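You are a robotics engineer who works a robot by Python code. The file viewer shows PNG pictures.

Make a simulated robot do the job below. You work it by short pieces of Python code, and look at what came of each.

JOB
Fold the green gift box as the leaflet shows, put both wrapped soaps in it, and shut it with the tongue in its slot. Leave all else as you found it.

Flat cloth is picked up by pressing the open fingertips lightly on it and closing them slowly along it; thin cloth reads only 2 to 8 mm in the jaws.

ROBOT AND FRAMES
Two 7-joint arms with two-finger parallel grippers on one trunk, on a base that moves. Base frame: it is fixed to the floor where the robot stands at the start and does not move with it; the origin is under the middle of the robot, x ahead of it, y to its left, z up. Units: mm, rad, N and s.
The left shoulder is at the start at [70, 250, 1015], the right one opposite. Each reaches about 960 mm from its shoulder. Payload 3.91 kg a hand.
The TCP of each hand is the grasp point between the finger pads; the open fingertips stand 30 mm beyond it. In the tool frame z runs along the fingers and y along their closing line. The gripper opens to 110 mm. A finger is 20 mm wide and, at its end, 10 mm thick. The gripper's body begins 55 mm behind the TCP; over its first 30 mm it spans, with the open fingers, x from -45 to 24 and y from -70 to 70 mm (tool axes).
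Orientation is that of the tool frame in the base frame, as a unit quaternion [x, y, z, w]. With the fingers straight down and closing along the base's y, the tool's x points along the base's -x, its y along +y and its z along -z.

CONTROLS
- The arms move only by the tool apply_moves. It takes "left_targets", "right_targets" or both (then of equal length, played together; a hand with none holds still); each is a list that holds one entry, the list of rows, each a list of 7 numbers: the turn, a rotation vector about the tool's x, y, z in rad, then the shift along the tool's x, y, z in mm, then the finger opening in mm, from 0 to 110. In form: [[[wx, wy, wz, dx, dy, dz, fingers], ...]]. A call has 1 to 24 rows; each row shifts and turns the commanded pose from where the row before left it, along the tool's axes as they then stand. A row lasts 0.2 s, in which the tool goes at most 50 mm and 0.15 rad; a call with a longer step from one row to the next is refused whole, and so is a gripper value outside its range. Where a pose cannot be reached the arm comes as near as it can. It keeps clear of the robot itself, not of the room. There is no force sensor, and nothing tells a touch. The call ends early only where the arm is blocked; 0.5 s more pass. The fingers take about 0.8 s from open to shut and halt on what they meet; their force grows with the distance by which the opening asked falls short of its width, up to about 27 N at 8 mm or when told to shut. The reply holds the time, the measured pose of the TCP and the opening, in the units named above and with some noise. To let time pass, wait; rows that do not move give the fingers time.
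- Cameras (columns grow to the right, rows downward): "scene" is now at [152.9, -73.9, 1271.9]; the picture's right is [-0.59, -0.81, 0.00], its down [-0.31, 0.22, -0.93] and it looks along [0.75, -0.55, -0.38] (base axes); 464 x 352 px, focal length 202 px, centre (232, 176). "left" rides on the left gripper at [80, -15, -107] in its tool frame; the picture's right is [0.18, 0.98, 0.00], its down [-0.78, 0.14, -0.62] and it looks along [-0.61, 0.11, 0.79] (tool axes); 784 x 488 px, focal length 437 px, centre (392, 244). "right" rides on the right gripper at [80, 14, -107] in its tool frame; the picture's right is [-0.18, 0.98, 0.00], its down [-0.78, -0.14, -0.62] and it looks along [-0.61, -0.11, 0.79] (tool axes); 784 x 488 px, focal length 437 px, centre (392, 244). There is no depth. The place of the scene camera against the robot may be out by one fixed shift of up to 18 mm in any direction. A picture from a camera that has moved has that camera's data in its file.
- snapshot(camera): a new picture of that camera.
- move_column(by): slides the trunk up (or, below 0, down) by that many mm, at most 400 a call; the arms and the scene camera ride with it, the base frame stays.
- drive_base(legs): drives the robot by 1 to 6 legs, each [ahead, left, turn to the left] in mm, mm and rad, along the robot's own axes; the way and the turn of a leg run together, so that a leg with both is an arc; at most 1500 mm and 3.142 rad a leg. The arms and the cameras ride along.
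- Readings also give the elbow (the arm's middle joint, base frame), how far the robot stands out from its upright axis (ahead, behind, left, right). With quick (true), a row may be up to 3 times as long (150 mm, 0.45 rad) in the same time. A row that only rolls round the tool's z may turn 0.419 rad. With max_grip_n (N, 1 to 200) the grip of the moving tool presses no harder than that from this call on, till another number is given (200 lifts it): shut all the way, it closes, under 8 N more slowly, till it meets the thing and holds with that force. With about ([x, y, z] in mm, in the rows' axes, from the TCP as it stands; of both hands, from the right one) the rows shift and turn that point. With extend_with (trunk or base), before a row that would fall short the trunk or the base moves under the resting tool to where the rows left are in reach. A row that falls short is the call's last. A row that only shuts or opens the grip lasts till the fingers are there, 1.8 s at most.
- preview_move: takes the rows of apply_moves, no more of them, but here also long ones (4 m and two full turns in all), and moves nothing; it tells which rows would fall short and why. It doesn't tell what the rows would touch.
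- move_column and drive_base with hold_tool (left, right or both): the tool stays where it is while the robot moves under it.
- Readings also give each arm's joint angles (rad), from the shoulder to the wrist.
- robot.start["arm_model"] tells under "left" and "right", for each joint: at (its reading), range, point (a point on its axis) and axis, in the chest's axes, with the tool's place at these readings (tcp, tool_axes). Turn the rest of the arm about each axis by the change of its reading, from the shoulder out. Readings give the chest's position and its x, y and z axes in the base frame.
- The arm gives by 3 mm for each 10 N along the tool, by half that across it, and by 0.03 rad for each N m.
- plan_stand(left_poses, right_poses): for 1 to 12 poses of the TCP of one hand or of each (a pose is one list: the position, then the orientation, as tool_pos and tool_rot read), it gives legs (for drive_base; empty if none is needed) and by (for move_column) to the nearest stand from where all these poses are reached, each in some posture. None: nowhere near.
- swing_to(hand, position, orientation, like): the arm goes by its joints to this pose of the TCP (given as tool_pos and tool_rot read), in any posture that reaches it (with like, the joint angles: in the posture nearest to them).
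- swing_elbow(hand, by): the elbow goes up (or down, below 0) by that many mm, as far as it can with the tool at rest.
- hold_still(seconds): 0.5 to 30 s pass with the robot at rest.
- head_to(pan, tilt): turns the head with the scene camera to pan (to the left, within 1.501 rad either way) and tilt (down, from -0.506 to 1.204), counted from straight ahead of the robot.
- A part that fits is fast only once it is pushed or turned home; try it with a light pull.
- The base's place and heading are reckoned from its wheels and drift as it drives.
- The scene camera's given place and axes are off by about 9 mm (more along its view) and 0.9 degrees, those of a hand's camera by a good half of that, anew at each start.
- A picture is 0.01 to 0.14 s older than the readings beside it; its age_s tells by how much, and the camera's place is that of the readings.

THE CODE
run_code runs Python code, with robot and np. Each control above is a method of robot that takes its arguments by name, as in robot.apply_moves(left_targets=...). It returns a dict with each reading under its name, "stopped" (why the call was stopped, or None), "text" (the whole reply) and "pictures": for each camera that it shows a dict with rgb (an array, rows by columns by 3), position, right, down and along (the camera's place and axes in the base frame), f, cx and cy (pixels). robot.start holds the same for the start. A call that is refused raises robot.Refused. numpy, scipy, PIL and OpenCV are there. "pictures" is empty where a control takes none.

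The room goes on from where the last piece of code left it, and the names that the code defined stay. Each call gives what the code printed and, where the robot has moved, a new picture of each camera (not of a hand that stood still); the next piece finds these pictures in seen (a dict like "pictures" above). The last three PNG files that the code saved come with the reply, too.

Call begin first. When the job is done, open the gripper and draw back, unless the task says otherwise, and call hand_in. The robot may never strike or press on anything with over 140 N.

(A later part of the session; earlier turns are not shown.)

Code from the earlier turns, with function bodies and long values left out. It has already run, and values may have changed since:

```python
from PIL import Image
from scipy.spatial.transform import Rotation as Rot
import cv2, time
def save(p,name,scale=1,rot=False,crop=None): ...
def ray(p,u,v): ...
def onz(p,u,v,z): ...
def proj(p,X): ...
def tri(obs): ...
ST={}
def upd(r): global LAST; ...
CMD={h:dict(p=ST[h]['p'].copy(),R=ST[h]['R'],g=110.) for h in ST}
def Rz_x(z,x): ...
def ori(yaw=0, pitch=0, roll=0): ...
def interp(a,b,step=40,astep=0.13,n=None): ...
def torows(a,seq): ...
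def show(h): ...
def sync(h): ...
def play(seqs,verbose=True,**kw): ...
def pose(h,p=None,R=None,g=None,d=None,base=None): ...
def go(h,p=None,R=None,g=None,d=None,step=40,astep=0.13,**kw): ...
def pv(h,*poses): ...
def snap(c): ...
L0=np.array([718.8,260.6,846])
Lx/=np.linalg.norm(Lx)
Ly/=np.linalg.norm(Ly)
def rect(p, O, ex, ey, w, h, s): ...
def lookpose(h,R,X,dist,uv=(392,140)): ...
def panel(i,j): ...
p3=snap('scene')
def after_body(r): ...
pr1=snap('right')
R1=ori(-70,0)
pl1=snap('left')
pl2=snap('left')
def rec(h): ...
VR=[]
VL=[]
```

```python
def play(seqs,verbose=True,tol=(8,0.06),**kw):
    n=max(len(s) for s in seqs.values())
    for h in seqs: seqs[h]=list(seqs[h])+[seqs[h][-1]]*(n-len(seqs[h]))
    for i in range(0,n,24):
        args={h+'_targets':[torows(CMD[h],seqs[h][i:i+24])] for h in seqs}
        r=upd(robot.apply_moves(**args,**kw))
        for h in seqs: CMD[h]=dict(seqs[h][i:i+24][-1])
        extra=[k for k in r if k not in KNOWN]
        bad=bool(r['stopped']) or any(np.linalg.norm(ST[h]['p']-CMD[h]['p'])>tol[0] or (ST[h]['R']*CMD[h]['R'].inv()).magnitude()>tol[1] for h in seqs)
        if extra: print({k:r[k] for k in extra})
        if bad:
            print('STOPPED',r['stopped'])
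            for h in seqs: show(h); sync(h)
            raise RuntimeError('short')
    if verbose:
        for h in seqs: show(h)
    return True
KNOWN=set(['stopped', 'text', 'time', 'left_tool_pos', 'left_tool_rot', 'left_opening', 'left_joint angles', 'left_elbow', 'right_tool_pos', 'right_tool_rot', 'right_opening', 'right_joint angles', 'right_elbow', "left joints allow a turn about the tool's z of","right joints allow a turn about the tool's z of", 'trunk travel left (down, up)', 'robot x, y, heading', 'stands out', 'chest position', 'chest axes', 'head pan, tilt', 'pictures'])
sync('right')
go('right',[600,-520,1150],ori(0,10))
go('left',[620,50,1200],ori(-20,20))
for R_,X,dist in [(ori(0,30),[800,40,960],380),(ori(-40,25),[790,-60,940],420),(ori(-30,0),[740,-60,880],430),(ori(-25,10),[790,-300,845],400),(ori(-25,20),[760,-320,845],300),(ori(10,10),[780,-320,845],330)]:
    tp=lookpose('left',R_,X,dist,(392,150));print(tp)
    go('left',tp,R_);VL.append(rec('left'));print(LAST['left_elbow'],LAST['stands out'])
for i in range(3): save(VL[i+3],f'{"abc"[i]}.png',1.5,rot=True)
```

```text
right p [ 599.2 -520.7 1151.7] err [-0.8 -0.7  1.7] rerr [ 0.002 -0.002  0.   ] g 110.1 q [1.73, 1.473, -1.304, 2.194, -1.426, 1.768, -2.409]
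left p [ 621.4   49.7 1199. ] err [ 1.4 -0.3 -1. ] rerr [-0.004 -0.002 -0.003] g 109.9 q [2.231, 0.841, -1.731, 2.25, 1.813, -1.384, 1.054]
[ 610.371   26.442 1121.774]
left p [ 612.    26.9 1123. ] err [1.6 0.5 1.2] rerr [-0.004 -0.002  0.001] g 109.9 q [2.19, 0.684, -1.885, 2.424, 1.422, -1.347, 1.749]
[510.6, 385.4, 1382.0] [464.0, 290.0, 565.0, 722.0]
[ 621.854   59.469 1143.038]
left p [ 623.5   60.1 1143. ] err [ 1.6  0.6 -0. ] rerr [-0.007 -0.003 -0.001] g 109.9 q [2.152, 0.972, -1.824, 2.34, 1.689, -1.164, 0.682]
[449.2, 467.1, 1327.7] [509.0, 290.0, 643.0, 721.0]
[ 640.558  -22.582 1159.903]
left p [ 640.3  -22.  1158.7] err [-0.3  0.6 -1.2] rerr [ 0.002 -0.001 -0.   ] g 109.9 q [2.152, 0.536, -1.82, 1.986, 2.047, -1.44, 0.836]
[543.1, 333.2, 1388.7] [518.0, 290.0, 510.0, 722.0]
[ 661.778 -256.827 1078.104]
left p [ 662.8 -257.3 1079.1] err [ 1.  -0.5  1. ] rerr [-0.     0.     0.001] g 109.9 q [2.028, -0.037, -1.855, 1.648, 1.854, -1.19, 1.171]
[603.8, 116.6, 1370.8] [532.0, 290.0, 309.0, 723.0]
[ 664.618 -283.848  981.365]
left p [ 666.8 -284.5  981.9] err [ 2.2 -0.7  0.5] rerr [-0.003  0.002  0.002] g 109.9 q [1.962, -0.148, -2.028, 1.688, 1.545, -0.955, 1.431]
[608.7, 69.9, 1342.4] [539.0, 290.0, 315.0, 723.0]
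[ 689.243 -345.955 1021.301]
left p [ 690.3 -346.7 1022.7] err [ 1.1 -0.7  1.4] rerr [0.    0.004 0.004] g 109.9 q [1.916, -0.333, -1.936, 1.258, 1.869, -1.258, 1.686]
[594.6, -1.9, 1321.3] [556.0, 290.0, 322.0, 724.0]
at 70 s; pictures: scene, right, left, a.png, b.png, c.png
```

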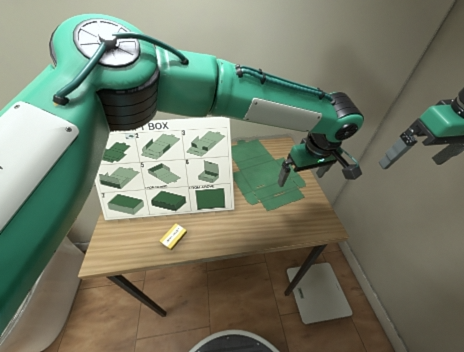

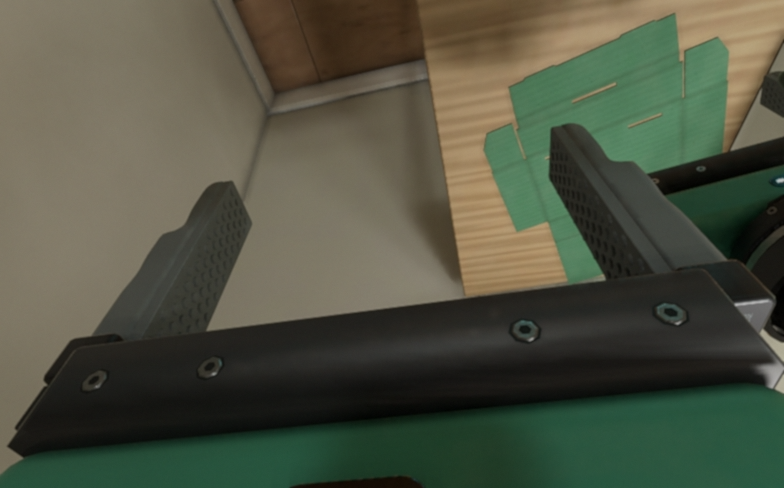

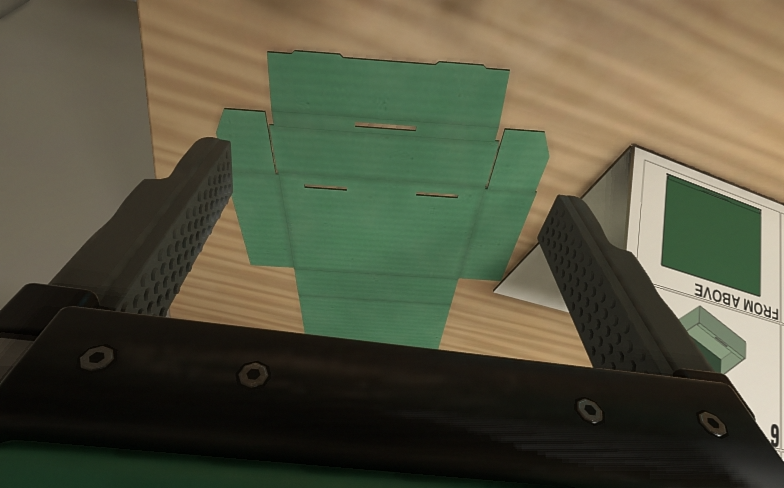

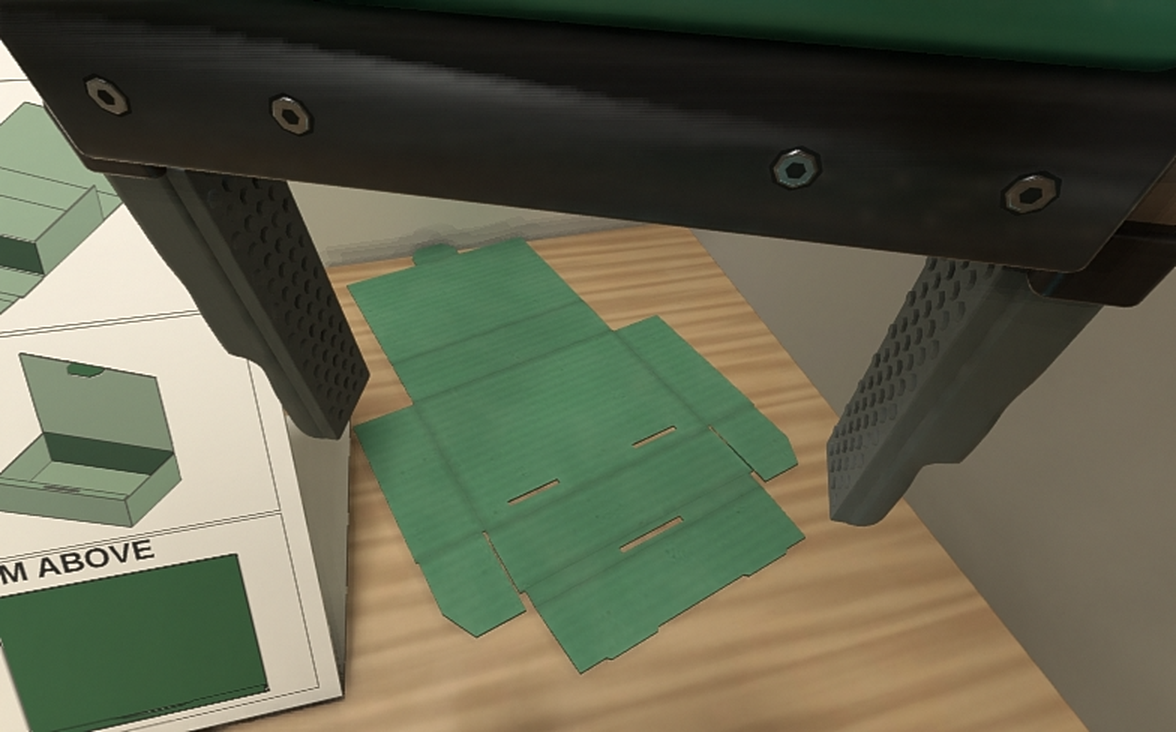

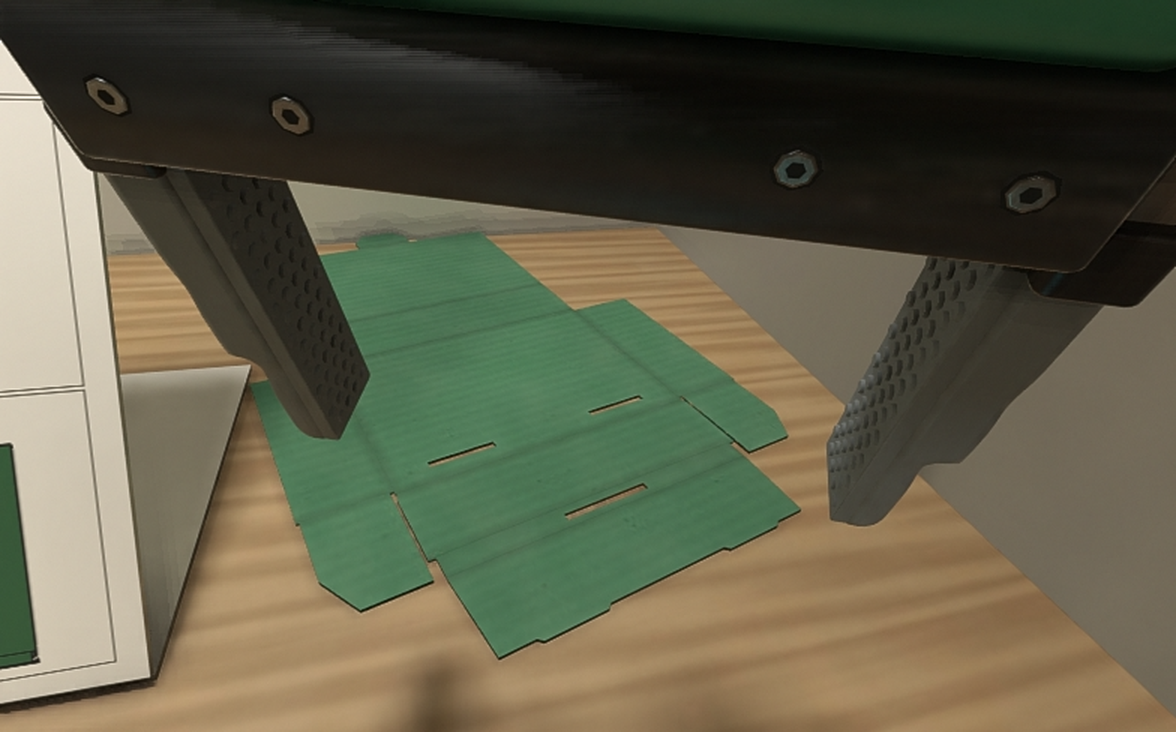

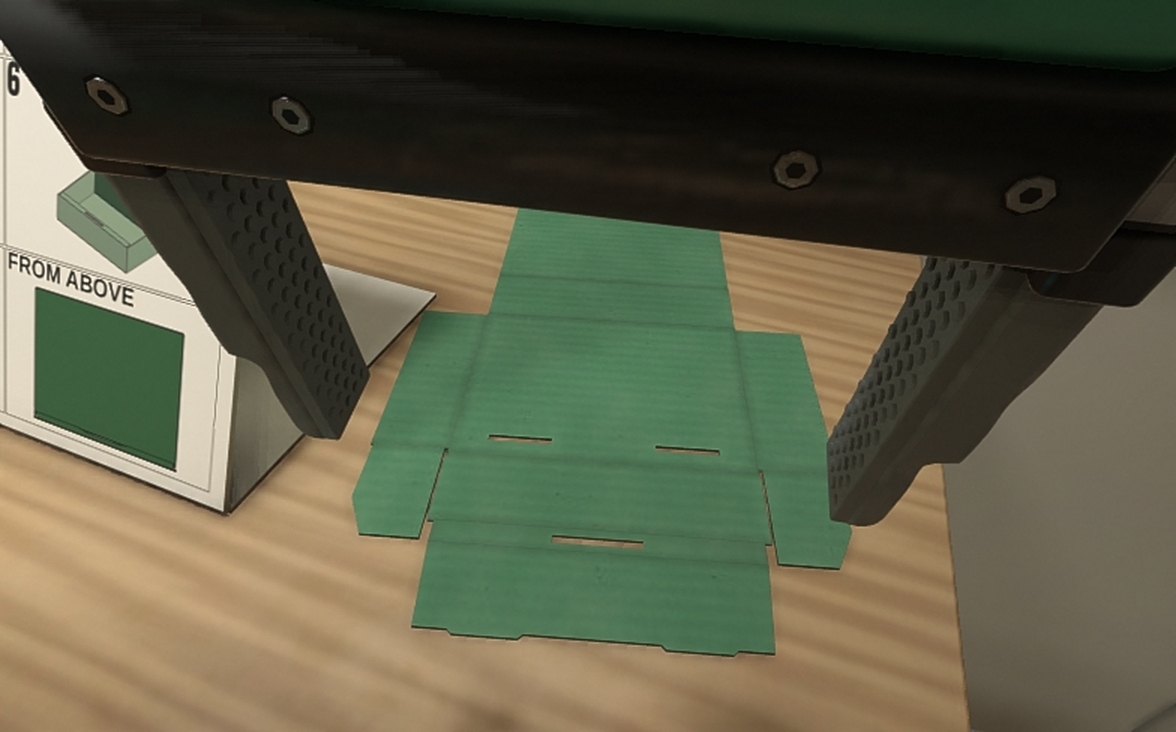

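```python
from scipy.optimize import least_squares
for p in VL:p['h']='left'
for p in VR:p['h']='right'
V=VL+VR
MASK={}
m=np.zeros((488,784),np.uint8);cv2.fillPoly(m,[np.array([(0,0),(784,0),(784,420),(735,365),(690,345),(640,245),(600,215),(575,188),(550,190),(530,236),(580,358),(180,308),(240,200),(238,135),(205,130),(165,172),(135,175),(45,278),(0,283)])],255);MASK['left']=m
m=np.zeros((488,784),np.uint8);cv2.fillPoly(m,[np.array([(0,0),(784,0),(784,290),(735,255),(640,155),(610,150),(585,118),(545,120),(543,182),(598,270),(215,322),(258,224),(238,175),(210,176),(155,228),(90,330),(55,340),(0,430)])],255);MASK['right']=m
def rectm(p,O,ex,ey,w,h,s):
    U,Vv=np.meshgrid(np.arange(int(w*s))/s,np.arange(int(h*s))/s)
    X=np.array(O)+U[...,None]*np.array(ex)+Vv[...,None]*np.array(ey)
    uv=proj(p,X).astype(np.float32)
    im=cv2.remap(np.ascontiguousarray(p['rgb']),uv[...,0],uv[...,1],cv2.INTER_CUBIC)
    mk=cv2.remap(MASK[p['h']],uv[...,0],uv[...,1],cv2.INTER_NEAREST)
    return im,mk
planes=[(np.array([1120,-170,846.]),np.array([0,-1.,0]),np.array([-1.,0,0]),330,480,VL[3]),(L0+Ly*313,Lx,-Ly,421,313,VL[0])]
tracks=[]
for k,(O,ex,ey,w,h,ref) in enumerate(planes):
    s_=1.5
    ims=[rectm(p,O,ex,ey,w,h,s_) for p in V]
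    def feat(im):
        if k==0: g=im[...,1].astype(np.float32)-im[...,0].astype(np.float32)
        else: g=im.astype(np.float32).mean(2)
        return cv2.GaussianBlur(g,(0,0),1.2)
    G=[feat(i[0]) for i in ims];ri=[i for i,p in enumerate(V) if p is ref][0]
    mk=cv2.erode(ims[ri][1],np.ones((45,45),np.uint8))
    pts=cv2.goodFeaturesToTrack(G[ri],120,0.04,14,mask=mk,blockSize=7).reshape(-1,2).astype(int)
    for (x,y) in pts:
        a=16;b=a+18
        if min(x,y)<b or x+b>=G[0].shape[1] or y+b>=G[0].shape[0]: continue
        T=G[ri][y-a:y+a+1,x-a:x+a+1];tr=[]
        for i,p in enumerate(V):
            if ims[i][1][y-b+8:y+b-7,x-b+8:x+b-7].min()==0: continue
            c=cv2.matchTemplate(G[i][y-b:y+b+1,x-b:x+b+1],T,cv2.TM_CCOEFF_NORMED)
            _,mx,_,(cx,cy)=cv2.minMaxLoc(c)
            if mx<0.88 or min(cx,cy)==0 or max(cx,cy)==c.shape[0]-1: continue
            dx=0.5*(c[cy,cx-1]-c[cy,cx+1])/(c[cy,cx-1]-2*mx+c[cy,cx+1]);dy=0.5*(c[cy-1,cx]-c[cy+1,cx])/(c[cy-1,cx]-2*mx+c[cy+1,cx])
            X=O+ex*(x+cx+dx-(b-a))/s_+ey*(y+cy+dy-(b-a))/s_
            tr.append((i,proj(p,X)))
        if len(tr)>=3: tracks.append((k,O+ex*x/s_+ey*y/s_,tr))
print(len(tracks),[sum(1 for t in tracks if t[0]==k) for k in (0,1)],np.bincount([i for t in tracks for i,_ in t[2]]))
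oi=np.array([i for t in tracks for i,_ in t[2]]);oj=np.array([j for j,t in enumerate(tracks) for _ in t[2]]);ouv=np.array([uv for t in tracks for _,uv in t[2]])
RC=np.array([np.array([p['right'],p['down'],p['along']]).T for p in V]);PC=np.array([p['position'] for p in V]);hi=np.array([0 if p['h']=='left' else 1 for p in V])
nV=len(V)
def res(x):
    c=x[:12].reshape(2,6);k1=x[12:16].reshape(2,2);e=x[16:16+6*nV].reshape(nV,6);X=x[16+6*nV:].reshape(-1,3)
    dR=Rot.from_rotvec(c[hi,:3]+e[:,:3]).as_matrix();R=RC@dR;P=PC+np.einsum('nij,nj->ni',RC,c[hi,3:]+e[:,3:])
    d=np.einsum('nji,nj->ni',R[oi],X[oj]-P[oi]);n=d[:,:2]/d[:,2:]
    n=n*(1+k1[hi[oi],0:1]+k1[hi[oi],1:2]*(n**2).sum(1,keepdims=True))
    r=(n*436.9+[392,244]-ouv).ravel()/0.4
    return np.r_[r,(c[:,:3]/0.008).ravel(),(c[:,3:]/4).ravel(),(k1/[KF,KD]).ravel(),(e[:,:3]/0.001).ravel(),(e[:,3:]/0.3).ravel()]
for KF,KD in[(1e-5,1e-5),(0.02,0.05)]:
    x0=np.r_[np.zeros(16+6*nV),np.array([t[1] for t in tracks]).ravel()]
    so=least_squares(res,x0,loss='soft_l1',x_scale='jac',max_nfev=25)
    r_=res(so.x)[:2*len(oi)]*0.4;print('rms',np.sqrt((r_**2).mean()),np.median(abs(r_)),so.cost)
    print(so.x[:12].reshape(2,6),so.x[12:16])
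    X=so.x[16+6*nV:].reshape(-1,3);kk=np.array([t[0] for t in tracks]);print(np.round(X[kk==0][:,2],1))
    if KF<1e-3: so0=so
```

```text
65 [22, 43] [44 51 45 27 21 21 18 17 15 13 27 37]
rms 0.24469907712453995 0.10408232471925771 149.46570870382732
[[ 0.002 -0.002  0.     0.091 -0.747  4.484]
 [-0.003 -0.001  0.001  0.477  3.977  2.581]] [ 0.  0. -0.  0.]
[844.  844.2 843.1 843.5 843.2 843.5 844.6 843.9 844.7 844.3 842.7 843.5
 844.8 843.3 844.6 844.1 843.4 843.4 842.5 844.  842.6 843.1]
rms 0.19971752391049524 0.08119187221269897 99.02122703027163
[[ 0.003 -0.003  0.     0.215 -0.967  4.982]
 [-0.002 -0.002  0.     0.857  4.485  2.382]] [0.003 0.004 0.001 0.003]
[843.5 843.7 842.7 843.  842.7 843.1 843.9 843.2 843.9 843.2 842.4 842.8
 843.9 842.8 843.9 843.4 842.8 842.8 841.9 843.1 842.3 842.6]
at 70 s; pictures: none, as the robot has not moved
```

```python
CC={'left':so0.x[:6].copy(),'right':so0.x[6:12].copy()}
def cal(p,h):
    if p.get('cal') or h not in CC: return p
    q=dict(p);R=np.array([p['right'],p['down'],p['along']]).T;c=CC[h]
    R2=R@Rot.from_rotvec(c[:3]).as_matrix();q['position']=np.array(p['position'])+R@c[3:]
    q['right'],q['down'],q['along']=R2.T;q['cal']=True;q['h']=h;return q
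def snap(c):
    p=cal(robot.snapshot(camera=c)['pictures'][c],c)
    if c in ST: p['tp']=ST[c]['p'].copy();p['tR']=ST[c]['R']
    return p
V=[cal(p,p['h']) for p in V];VL=V[:6];VR=V[6:]
for h,p in(('left',VL[5]),('right',VR[1])):
    print(h,'cam in tool',p['tR'].inv().apply(p['position']-p['tp']))
    for sy in(-1,1):
        print([np.round(proj(p,p['tp']+p['tR'].apply([sx*10,sy*55,30])),0) for sx in(-1,1)])
ZB=843.6
A=onz(VL[5],269,52,ZB);B=onz(VL[5],509,70,ZB);print(A,B)
ey_=(B-A)/np.linalg.norm(B-A);ex_=np.array([ey_[1],-ey_[0],0]);M=(A+B)/2;print(np.degrees(np.arctan2(ex_[1],ex_[0])))
def grid(im,s,x0,y0,step=10,sx=1,sy=1):
    im=im.copy()
    H,W=im.shape[:2]
    for u in np.arange(0,W/s,step):
        cv2.line(im,(int(u*s),0),(int(u*s),8),(255,255,0),1)
        if round(u)%(2*step)==0: cv2.putText(im,str(int(round(x0+sx*u))),(int(u*s)-10,20),0,0.35,(255,255,255),1)
    for v in np.arange(0,H/s,step):
        cv2.line(im,(0,int(v*s)),(8,int(v*s)),(255,255,0),1)
        if round(v)%(2*step)==0: cv2.putText(im,str(int(round(y0+sy*v))),(10,int(v*s)+4),0,0.35,(255,255,255),1)
    return im
im=rect(VL[5],M+ex_*240+ey_*140,-ey_,-ex_,280,260,4);Image.fromarray(grid(im,4,140,240,10,-1,-1)).save('a.png')
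im=rect(VL[3],M+ex_*420+ey_*140,-ey_,-ex_,280,260,4);Image.fromarray(grid(im,4,140,420,10,-1,-1)).save('b.png')
im=rect(VL[4],M+ex_*140+ey_*140,-ey_,-ex_,280,160,5);Image.fromarray(grid(im,5,140,140,10,-1,-1)).save('c.png')
```

```text
left cam in tool [  76.438  -15.729 -104.34 ]
[array([239., 185.]), array([237., 132.])]
[array([535., 230.]), array([556., 185.])]
right cam in tool [  76.274   14.234 -108.566]
[array([257., 221.]), array([237., 176.])]
[array([548., 176.]), array([550., 124.])]
[ 744.134 -416.953  843.6  ] [ 701.159 -272.537  843.6  ]
16.571940985106085
at 70 s; pictures: a.png, b.png, c.png
```

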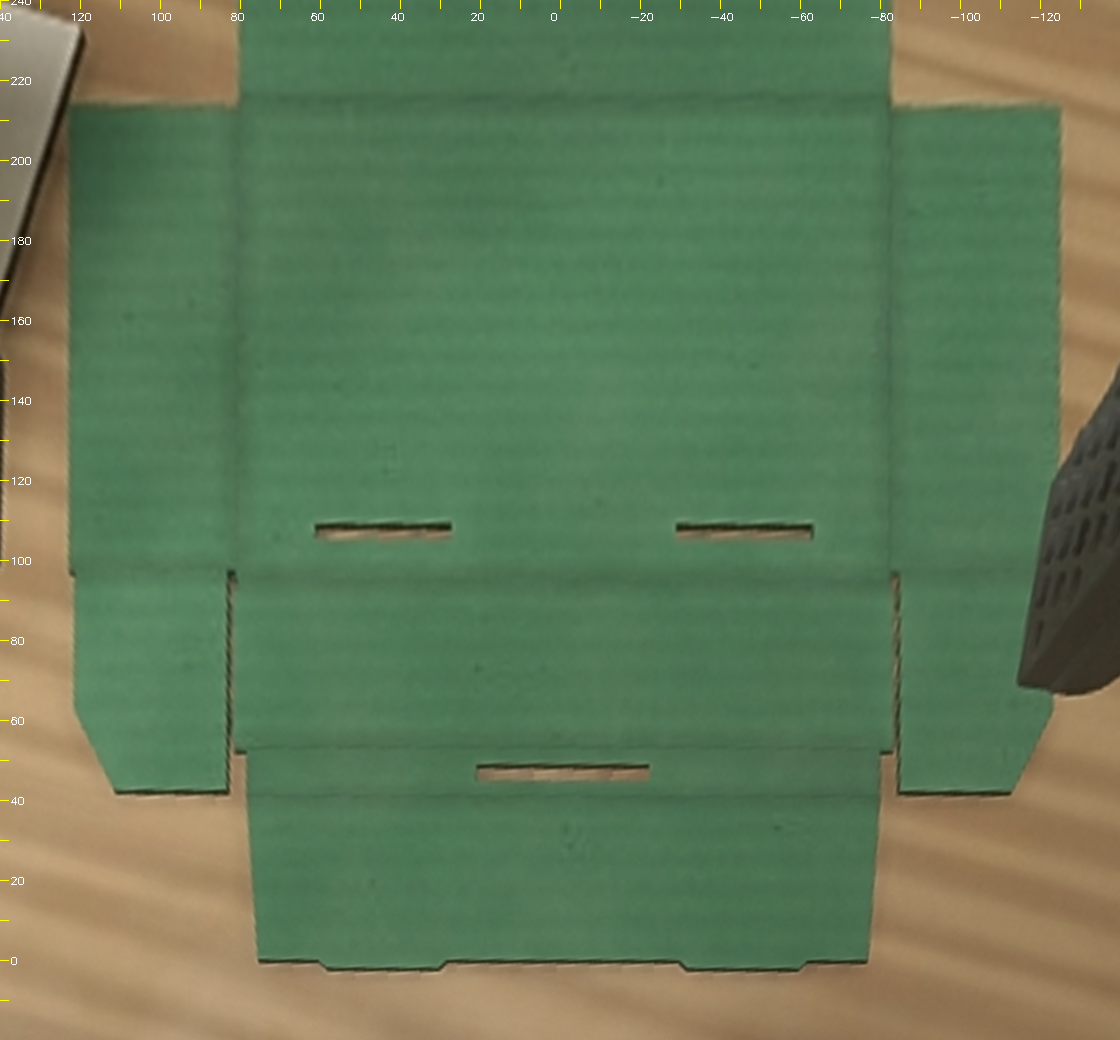

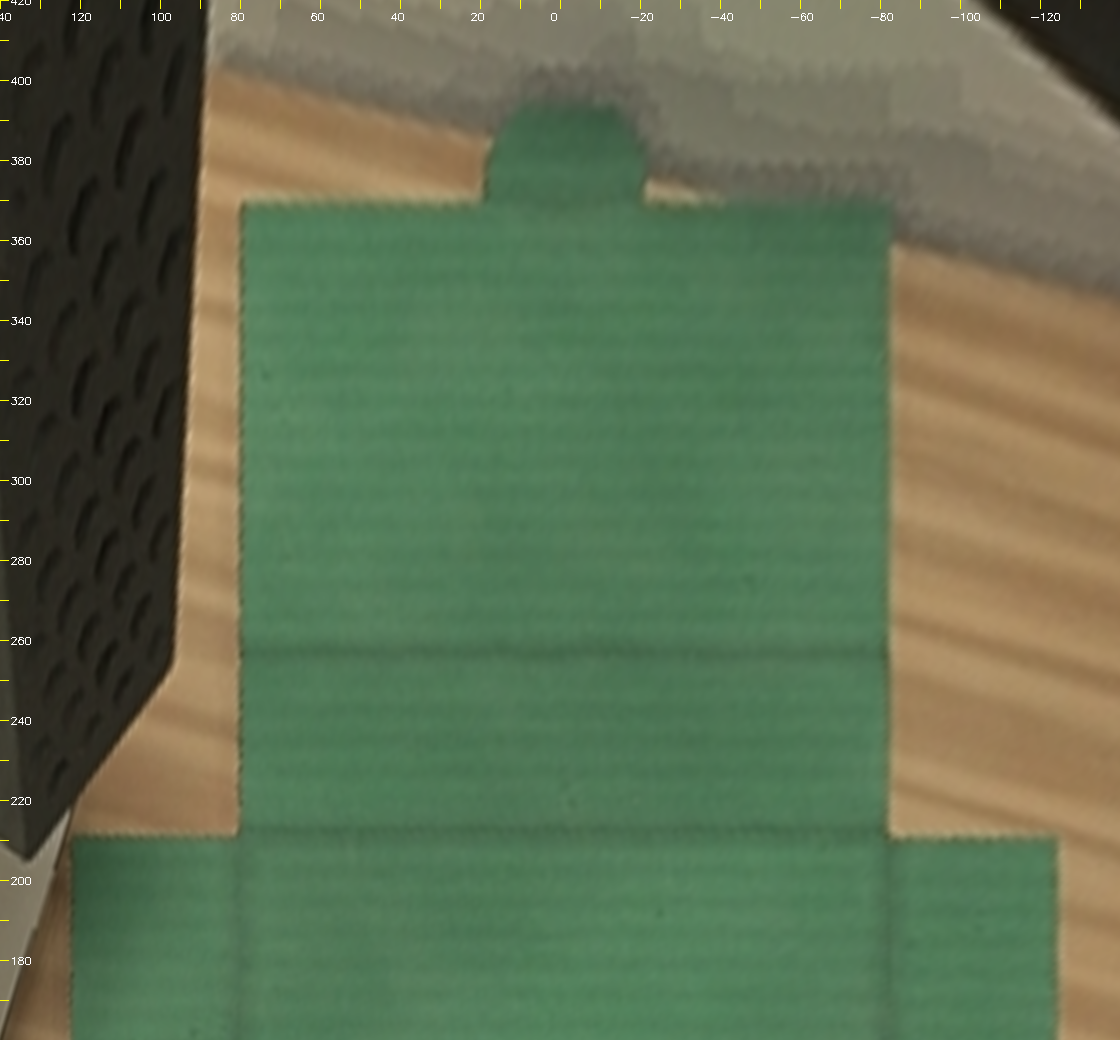

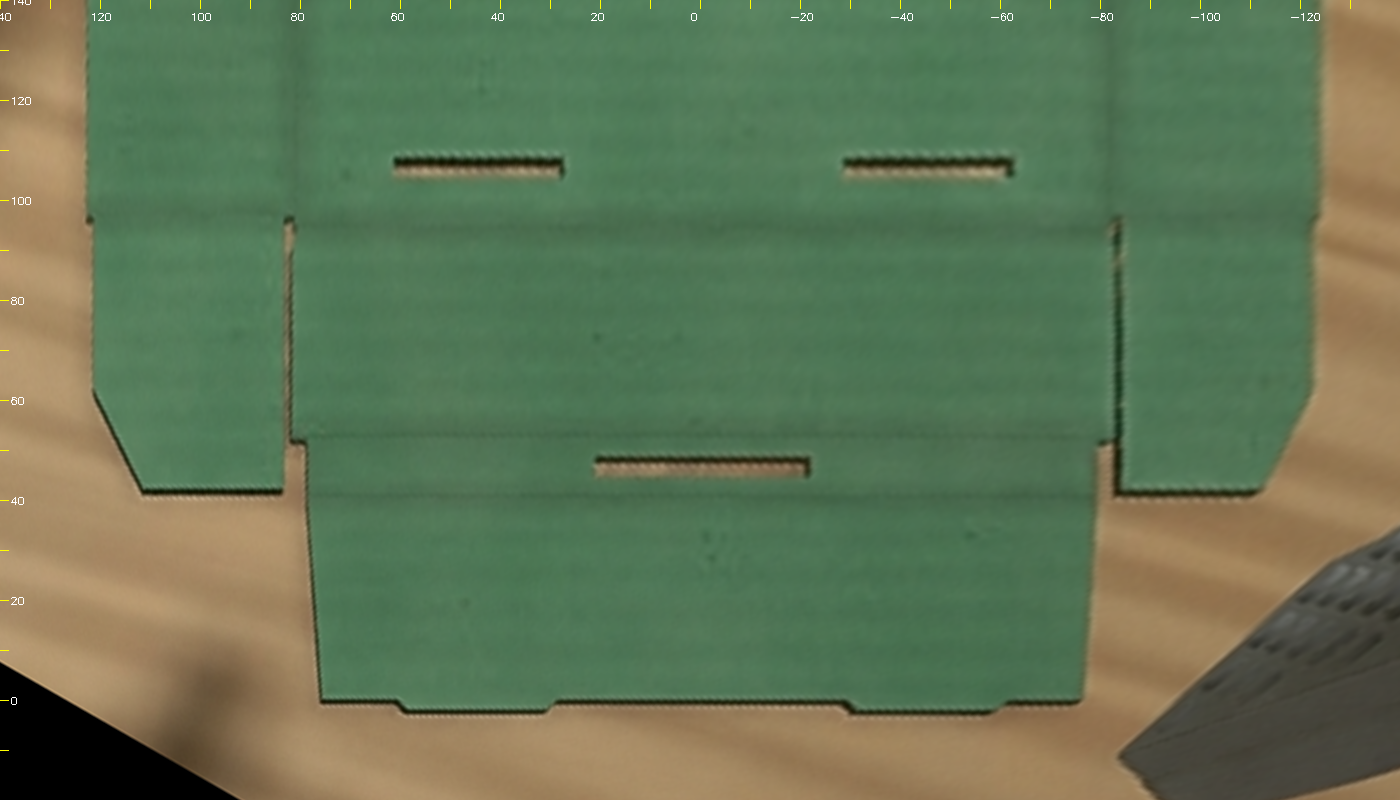

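```python
go('left',[620,0,1150],ori(-10,10))
ZT=842.1
print('right edge',onz(VL[5],137,0,ZT),onz(VL[5],155,175,ZT),onz(VL[3],784-688/1.5,488-228/1.5,ZT),onz(VL[3],784-1088/1.5,0,ZT))
print('back edge',onz(VL[3],784-330/1.5,488-265/1.5,ZT))
print('leaflet',onz(VL[5],634,145,ZT+1),onz(VL[5],493,293,ZT+1))
go('right',[520,-440,1050],ori(0,0)); q1=snap('right'); save(q1,'c.png',1.5,rot=True)
robot.head_to(pan=-1.5,tilt=0.55); p6=snap('scene'); save(p6,'a.png',2.5)
upd(robot.head_to(pan=-0.3,tilt=0.8)); p7=snap('scene'); save(p7,'b.png',2.5)
```

```text
left p [ 621.3    0.4 1149.9] err [ 1.3  0.4 -0.1] rerr [-0.005 -0.004  0.003] g 109.9 q [2.231, 0.627, -1.859, 2.168, 1.904, -1.332, 1.283]
right edge [ 741.828 -493.728  842.1  ] [ 878.165 -488.806  842.1  ] [1086.828 -479.845  842.1  ] [ 617.028 -496.914  842.1  ]
back edge [1091.937 -148.115  842.1  ]
leaflet [ 717.895 -159.617  843.1  ] [ 914.667 -161.663  843.1  ]
right p [ 517.8 -440.7 1050.4] err [-2.2 -0.7  0.4] rerr [-0.004 -0.002 -0.004] g 110.1 q [1.527, 1.442, -1.36, 2.478, -1.445, 1.681, -2.098]
at 78 s; pictures: scene, right, left, c.png, a.png, b.png
```

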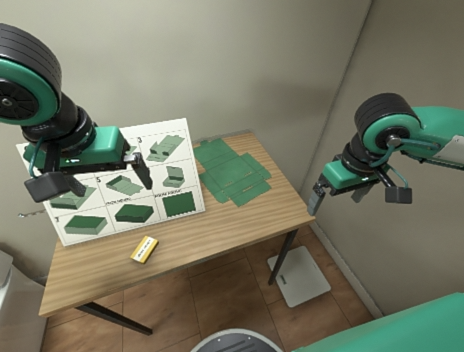

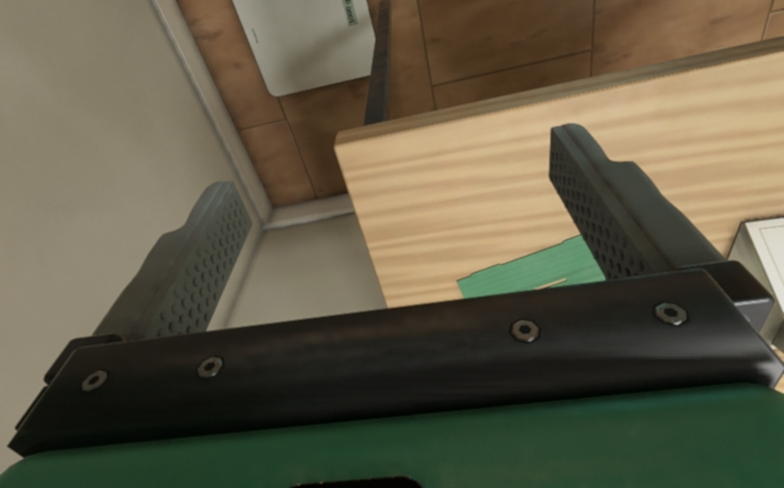

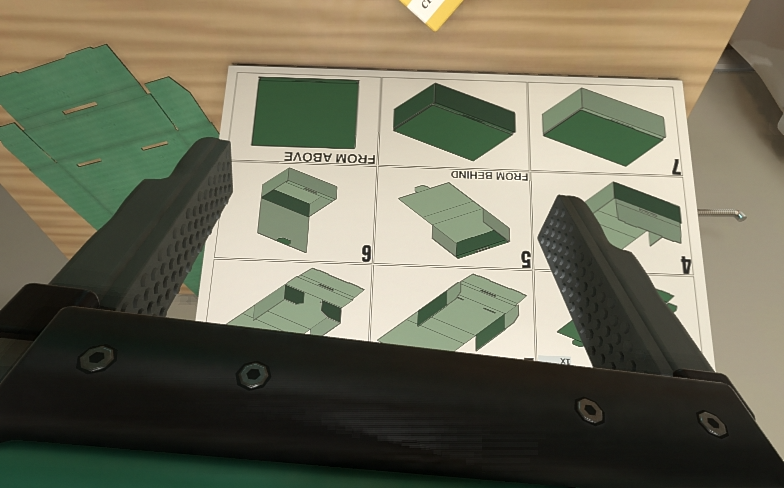

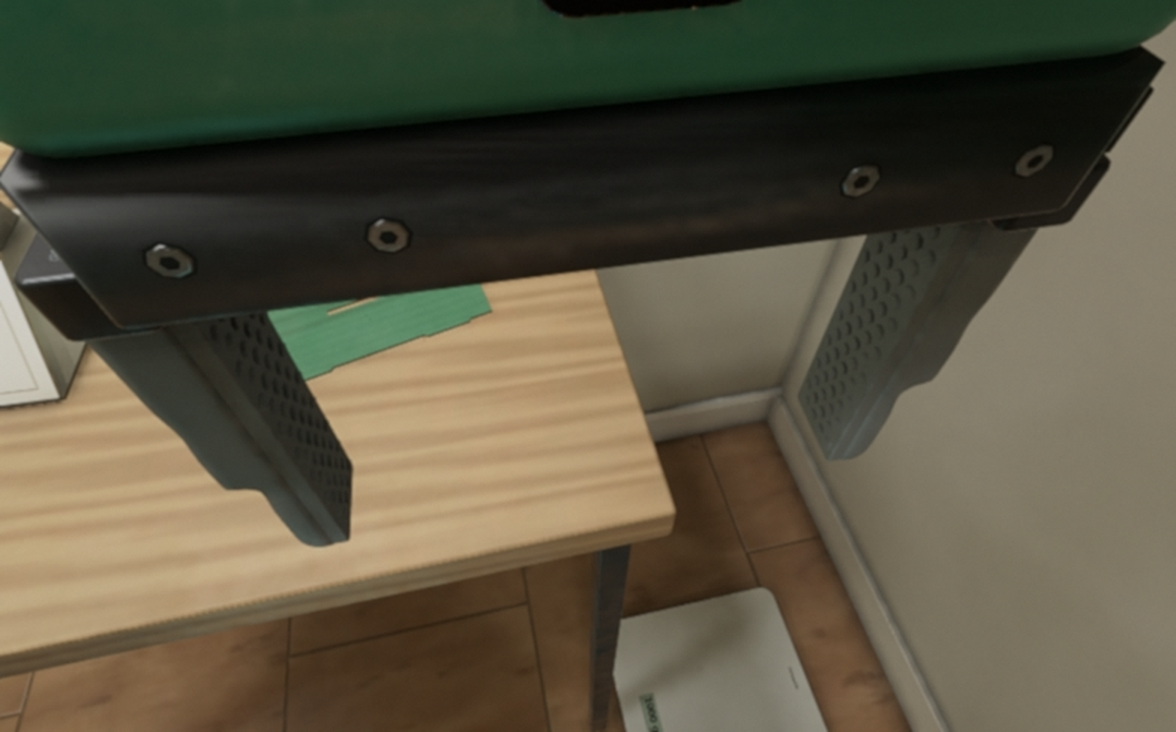

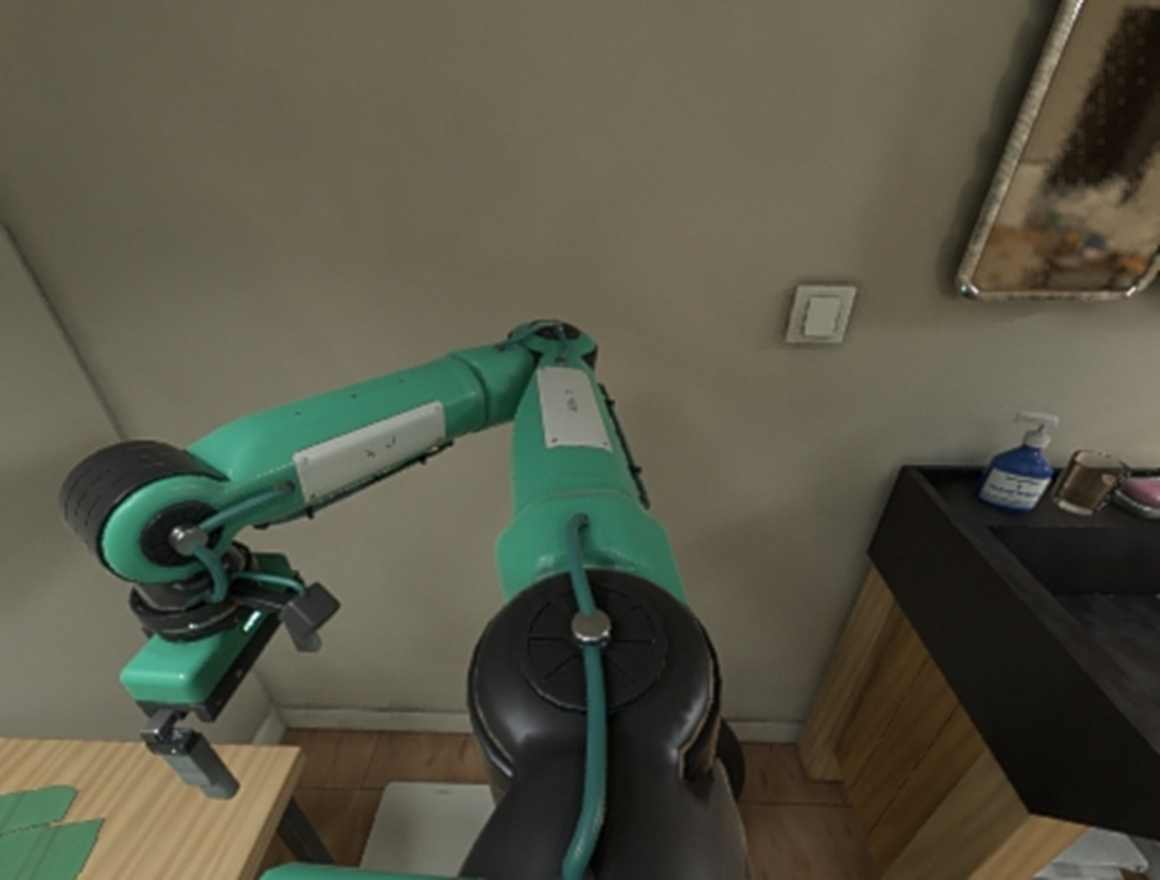

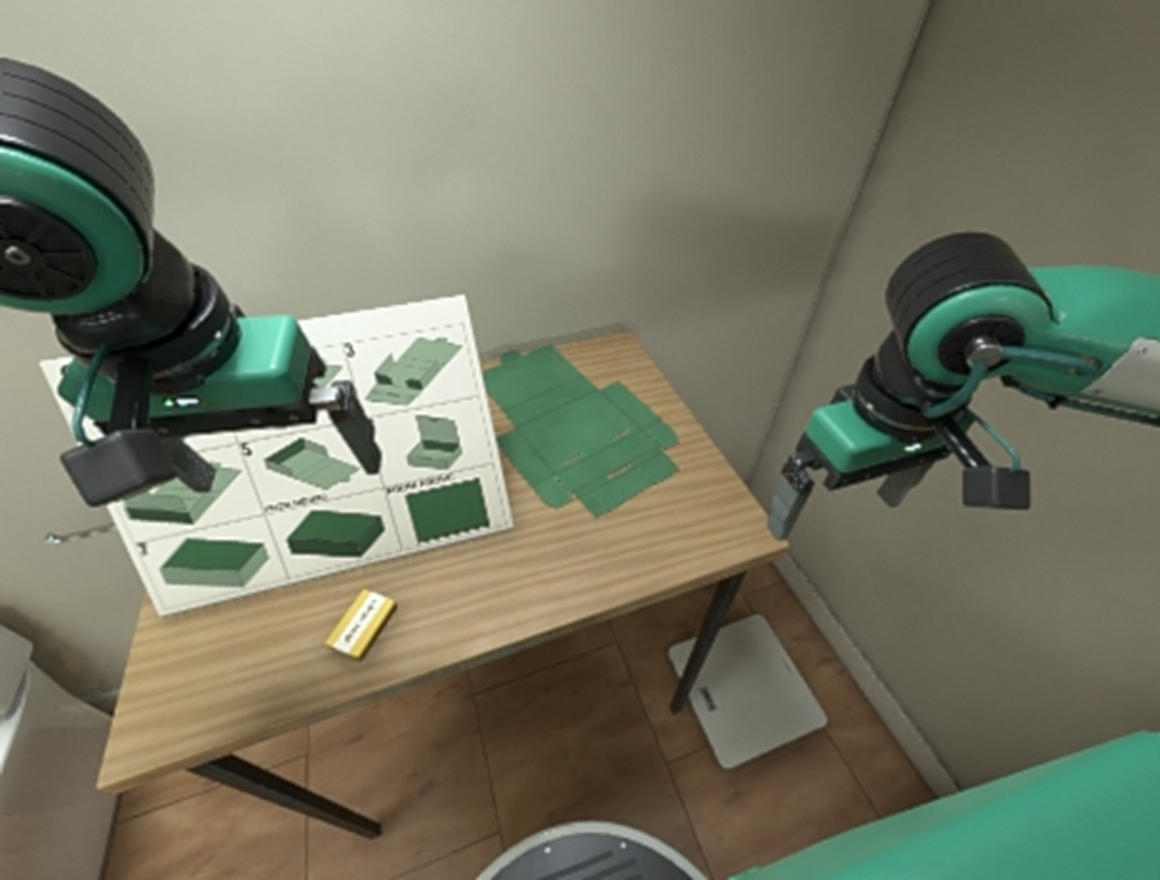

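```python
print('sink back top',tri([(p3,1005/2.5,133/2.5),(p6,903/2.5,466/2.5)]))
print('sink front low',tri([(p3,989/2.5,480/2.5),(p6,1030/2.5,813/2.5)]))
print('wall',onz(p6,800/2.5,742/2.5,0),onz(p6,288/2.5,728/2.5,0),onz(q1,273,229,0),onz(q1,170,0,0))
print('table front',onz(q1,335,146,ZT),onz(q1,784,52,ZT),onz(q1,560,99,ZT))
AM=robot.start['arm_model']
class Arm:
    def __init__(s,h):
        m=AM[h];s.at=np.array(m['at']);s.rng=np.array(m['range']);s.pt=np.array(m['point']);s.ax=np.array(m['axis']);s.ax/=np.linalg.norm(s.ax,axis=1)[:,None]
        s.tcp=np.array(m['tcp']);s.T=Rot.from_matrix(np.array(m['tool_axes']).T).as_matrix()
        s.K=[np.array([[0,-a[2],a[1]],[a[2],0,-a[0]],[-a[1],a[0],0]]) for a in s.ax]
    def fk(s,q,ch):
        R=ch[1].copy();t=ch[0].copy();P=[];A=[]
        for i in range(7):
            P.append(R@s.pt[i]+t);A.append(R@s.ax[i]);d=q[i]-s.at[i]
            Ri=np.eye(3)+np.sin(d)*s.K[i]+(1-np.cos(d))*s.K[i]@s.K[i]
            t=t+R@(s.pt[i]-Ri@s.pt[i]);R=R@Ri
        return R@s.tcp+t,R@s.T,np.array(P),np.array(A)
    def ik(s,p,Rt,q,ch,it=60,center=0.0):
        q=np.array(q,float);Rt=Rt.as_matrix();mid=s.rng.mean(1);hw=(s.rng[:,1]-s.rng[:,0])/2
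        for k in range(it):
            x,R,P,A=s.fk(q,ch);e=np.r_[(p-x)/300,cv2.Rodrigues(Rt@R.T)[0].ravel()]
            if np.linalg.norm(e)<1e-3 and (center==0 or k>25): break
            J=np.vstack([np.cross(A,x-P).T/300,A.T]);Ji=J.T@np.linalg.inv(J@J.T+1e-3*np.eye(6))
            dq=Ji@e
            if center and k<25: dq+=(np.eye(7)-Ji@J)@(-center*((q-mid)/hw)**7)
            dq*=min(1,0.4/(abs(dq).max()+1e-9));q=np.clip(q+dq,s.rng[:,0],s.rng[:,1])
        return q,np.linalg.norm(e)
    def margin(s,q): return np.minimum(q-s.rng[:,0],s.rng[:,1]-q).min()
ARM={h:Arm(h) for h in ST}
def chest(x=None,y=None,z=None,hd=0):
    if x is None: return np.array(LAST['chest position'],float),np.array(LAST['chest axes']).T
    return np.array([x,y,z],float),Rot.from_euler('z',hd,degrees=True).as_matrix()
def curq(h): return np.array(LAST[h+'_joint angles'])
for h in ST:
    x,R,P,A=ARM[h].fk(curq(h),chest());print(x,ST[h]['p'],P[3],LAST[h+'_elbow'])
def sols(h,p,R,ch,n=30,seed=0):
    rg=np.random.default_rng(seed);a=ARM[h];out=[]
    for i in range(n):
        q,e=a.ik(np.array(p,float),R,rg.uniform(a.rng[:,0],a.rng[:,1])*0.8,ch,center=0.5)
        if e<3e-3 and not any(abs(q-o).max()<0.35 for o in out): out.append(q)
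    out.sort(key=lambda q:-a.margin(q));return out
def rep(h,q,ch):
    x,R,P,A=ARM[h].fk(q,ch);return f'q={np.round(q,2)} m={ARM[h].margin(q):.2f} elbow={np.round(P[3])} wrist={np.round(P[5])}'
ch=chest(0,-250,1100,0)
for h,p,R in[('right',[525,-450,843],Rz_x([1,0,0],[0,-1,0])),('right',[525,-425,870],Rz_x([1,0,0],[0,0.7,0.7])),('left',[525,-235,843],Rz_x([1,0,0],[0,1,0])),('left',[525,-260,870],Rz_x([1,0,0],[0,-0.7,0.7]))]:
    print(h,p)
    for q in sols(h,p,R,ch)[:4]: print('  ',rep(h,q,ch))
```

```text
sink back top (array([ -291.063, -1006.094,   924.392]), [array([ 0.5, -0.2]), array([-0.4,  0.1])])
sink front low (array([-311.553, -555.985,  703.141]), [array([ 0.8, -0.1]), array([-0.7,  0.1])])
wall [ -322.046 -1013.47     -0.   ] [1105.212 -949.569    0.   ] [1204.214 -972.464    0.   ] [ 525.627 -978.667    0.   ]
table front [ 582.441 -498.796  842.1  ] [ 570.553 -178.98   842.1  ] [ 576.148 -327.362  842.1  ]
[ 615.721    0.826 1151.699] [ 620.7    0.6 1150. ] [ 511.295  365.811 1398.708] [511.3, 364.2, 1401.5]
[ 513.086 -439.168 1052.236] [ 517.7 -441.  1050.2] [ 309.738 -745.28  1200.212] [312.5, -745.2, 1198.5]
right [525, -450, 843]
   q=[ 0.76  0.91 -1.52  2.23 -0.79 -1.37  0.16] m=0.28 elbow=[ 247. -803.  914.] wrist=[ 335. -450.  843.]
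   q=[ 0.03  0.61 -0.64  2.23 -0.84 -0.89 -0.32] m=0.28 elbow=[  92. -720.  768.] wrist=[ 335. -450.  843.]
   q=[-0.19  0.2  -0.27  2.23 -0.61 -0.55 -0.89] m=0.28 elbow=[  11. -572.  711.] wrist=[ 335. -450.  843.]
   q=[-0.24 -0.05 -0.12  2.23 -0.25 -0.43 -1.42] m=0.28 elbow=[  -9. -475.  708.] wrist=[ 335. -450.  843.]
right [525, -425, 870]
   q=[ 0.58  0.83 -1.26  2.27 -0.76 -1.32 -2.4 ] m=0.24 elbow=[ 229. -780.  867.] wrist=[ 335. -425.  870.]
   q=[ 0.02  0.48 -0.59  2.27  2.37  0.89  0.26] m=0.24 elbow=[  92. -673.  742.] wrist=[ 335. -425.  870.]
   q=[ 1.48  0.68 -2.28  2.27  2.63  1.75  1.3 ] m=0.23 elbow=[ 383. -739. 1060.] wrist=[ 335. -425.  870.]
   q=[-0.23 -0.19 -0.13  2.27 -0.18 -0.49  2.3 ] m=0.21 elbow=[  -1. -420.  714.] wrist=[ 335. -425.  870.]
left [525, -235, 843]
   q=[ 0.19  0.19 -0.93  2.03 -1.05 -1.09 -0.46] m=0.48 elbow=[154.  61. 714.] wrist=[ 335. -235.  843.]
   q=[ 0.76  0.39 -1.52  2.03 -0.79 -1.59 -0.08] m=0.42 elbow=[327. 135. 828.] wrist=[ 335. -235.  843.]
   q=[-0.01  0.01 -0.72  2.03  2.03  0.83  2.51] m=0.41 elbow=[ 79.  -9. 700.] wrist=[ 335. -235.  843.]
   q=[-0.08 -0.08 -0.64  2.03 -1.12 -0.72 -0.71] m=0.32 elbow=[ 50. -44. 703.] wrist=[ 335. -235.  843.]
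left [525, -260, 870]
   q=[ 0.72  0.31 -1.44  2.03 -0.79 -1.58 -2.55] m=0.43 elbow=[325. 106. 813.] wrist=[ 335. -260.  870.]
   q=[ 0.11  0.02 -0.83  2.03  2.07  0.99  0.15] m=0.42 elbow=[123.  -5. 704.] wrist=[ 335. -260.  870.]
   q=[-0.23 -0.39 -0.52  2.03 -1.09 -0.48  2.9 ] m=0.01 elbow=[   2. -162.  740.] wrist=[ 335. -260.  870.]
   q=[ 1.78 -0.16 -2.47  2.03 -2.86  1.95  1.82] m=0.00 elbow=[ 453.  -75. 1169.] wrist=[ 335. -260.  870.]
at 78 s; pictures: none, as the robot has not moved
```

```python
class Box:
    def __init__(s,o,yaw): s.o=np.array(o,float);s.yaw=yaw
    @property
    def R(s): return Rot.from_euler('z',s.yaw,degrees=True)
    def P(s,u,v=None,w=0):
        if v is None: return s.o+s.R.apply(np.array(u,float))
        return s.o+s.R.apply([u,v,w])
    def D(s,*d): return s.R.apply(np.array(d,float))
    def L(s,X): return s.R.inv().apply(np.array(X)-s.o)
BX=Box(M+95*ex_-0.7*ey_,16.57);print(BX.o)
go('left',[560,60,1150],ori(-10,10))
Rd=ori(BX.yaw,0)
go('right',[640,-420,1050],ori(5,0))
go('right',BX.P(55,-10,130),Rd,g=100)
go('right',BX.P(55,-10,38),step=20)
def touch(h,dirn,step=1.5,n=10,lag=2.0,pr=True):
    dirn=np.array(dirn,float);e0=(CMD[h]['p']-ST[h]['p'])@dirn
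    for i in range(n):
        go(h,d=dirn*step,verbose=False);e=(CMD[h]['p']-ST[h]['p'])@dirn-e0
        if pr: print(np.round(ST[h]['p'],1),round(e,1))
        if e>lag: return True
    return False
touch('right',[0,0,-1],n=10)
show('right')
```

```text
[ 813.9  -318.32  843.6 ]
left p [ 560.2   60.1 1149.7] err [ 0.2  0.1 -0.3] rerr [-0.001 -0.002  0.003] g 109.9 q [2.297, 0.826, -1.866, 2.381, 1.916, -1.365, 1.304]
right p [ 638.1 -418.4 1051.5] err [-1.9  1.6  1.5] rerr [-0.002 -0.002 -0.003] g 110.1 q [1.497, 1.168, -1.365, 2.155, -1.525, 1.702, -2.241]
right p [ 869.1 -312.6  973.9] err [-0.4 -0.4  0.3] rerr [-0.004 -0.003 -0.006] g 100.1 q [1.452, 0.579, -1.449, 1.358, -1.686, 1.604, -2.656]
right p [ 868.  -314.4  883.3] err [-1.5 -2.2  1.7] rerr [-0.006 -0.001 -0.006] g 100.1 q [1.335, 0.56, -1.494, 1.307, -1.756, 1.471, -2.677]
[ 869.3 -313.1  879.6] -2.2
[ 868.3 -314.   878.8] -1.5
[ 868.4 -313.3  877.8] -1.0
[ 868.2 -313.9  876.1] -1.2
[ 868.3 -313.   874.3] -1.5
[ 868.2 -315.1  872.9] -1.4
[ 868.1 -314.7  872.4] -0.4
[ 868.6 -315.1  872.3] 1.0
[ 868.6 -315.1  872.2] 2.4
right p [ 868.6 -315.1  872.2] err [-0.9 -2.9  4.1] rerr [ 0.    -0.002 -0.006] g 100.2 q [1.321, 0.557, -1.496, 1.297, -1.761, 1.454, -2.684]
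at 89 s; pictures: scene, right, left
```

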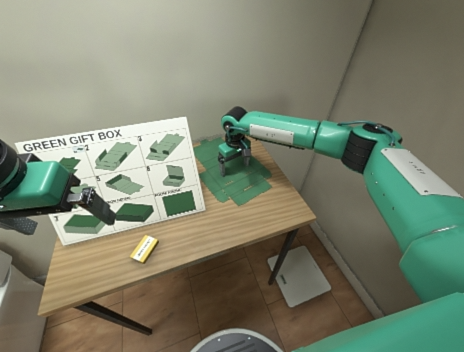

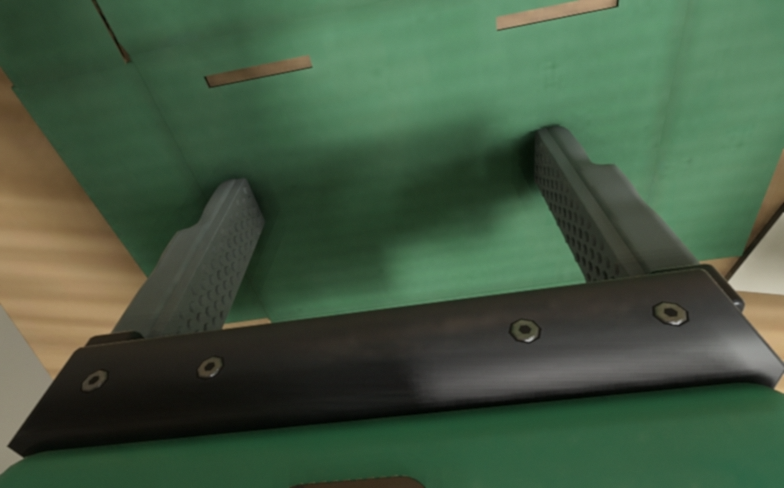

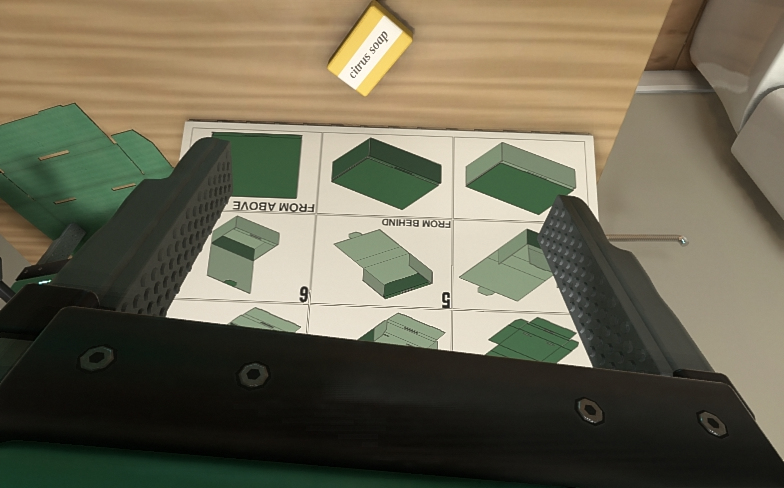

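```python
ZC=872.6
go('right',d=[-40,-20,0.5],step=8)
```

```text
right p [ 828.8 -333.1  872.8] err [-0.7 -0.9  4.2] rerr [ 0.003 -0.004 -0.008] g 100.1 q [1.306, 0.667, -1.501, 1.47, -1.773, 1.452, -2.618]
at 91 s; pictures: scene, right
```

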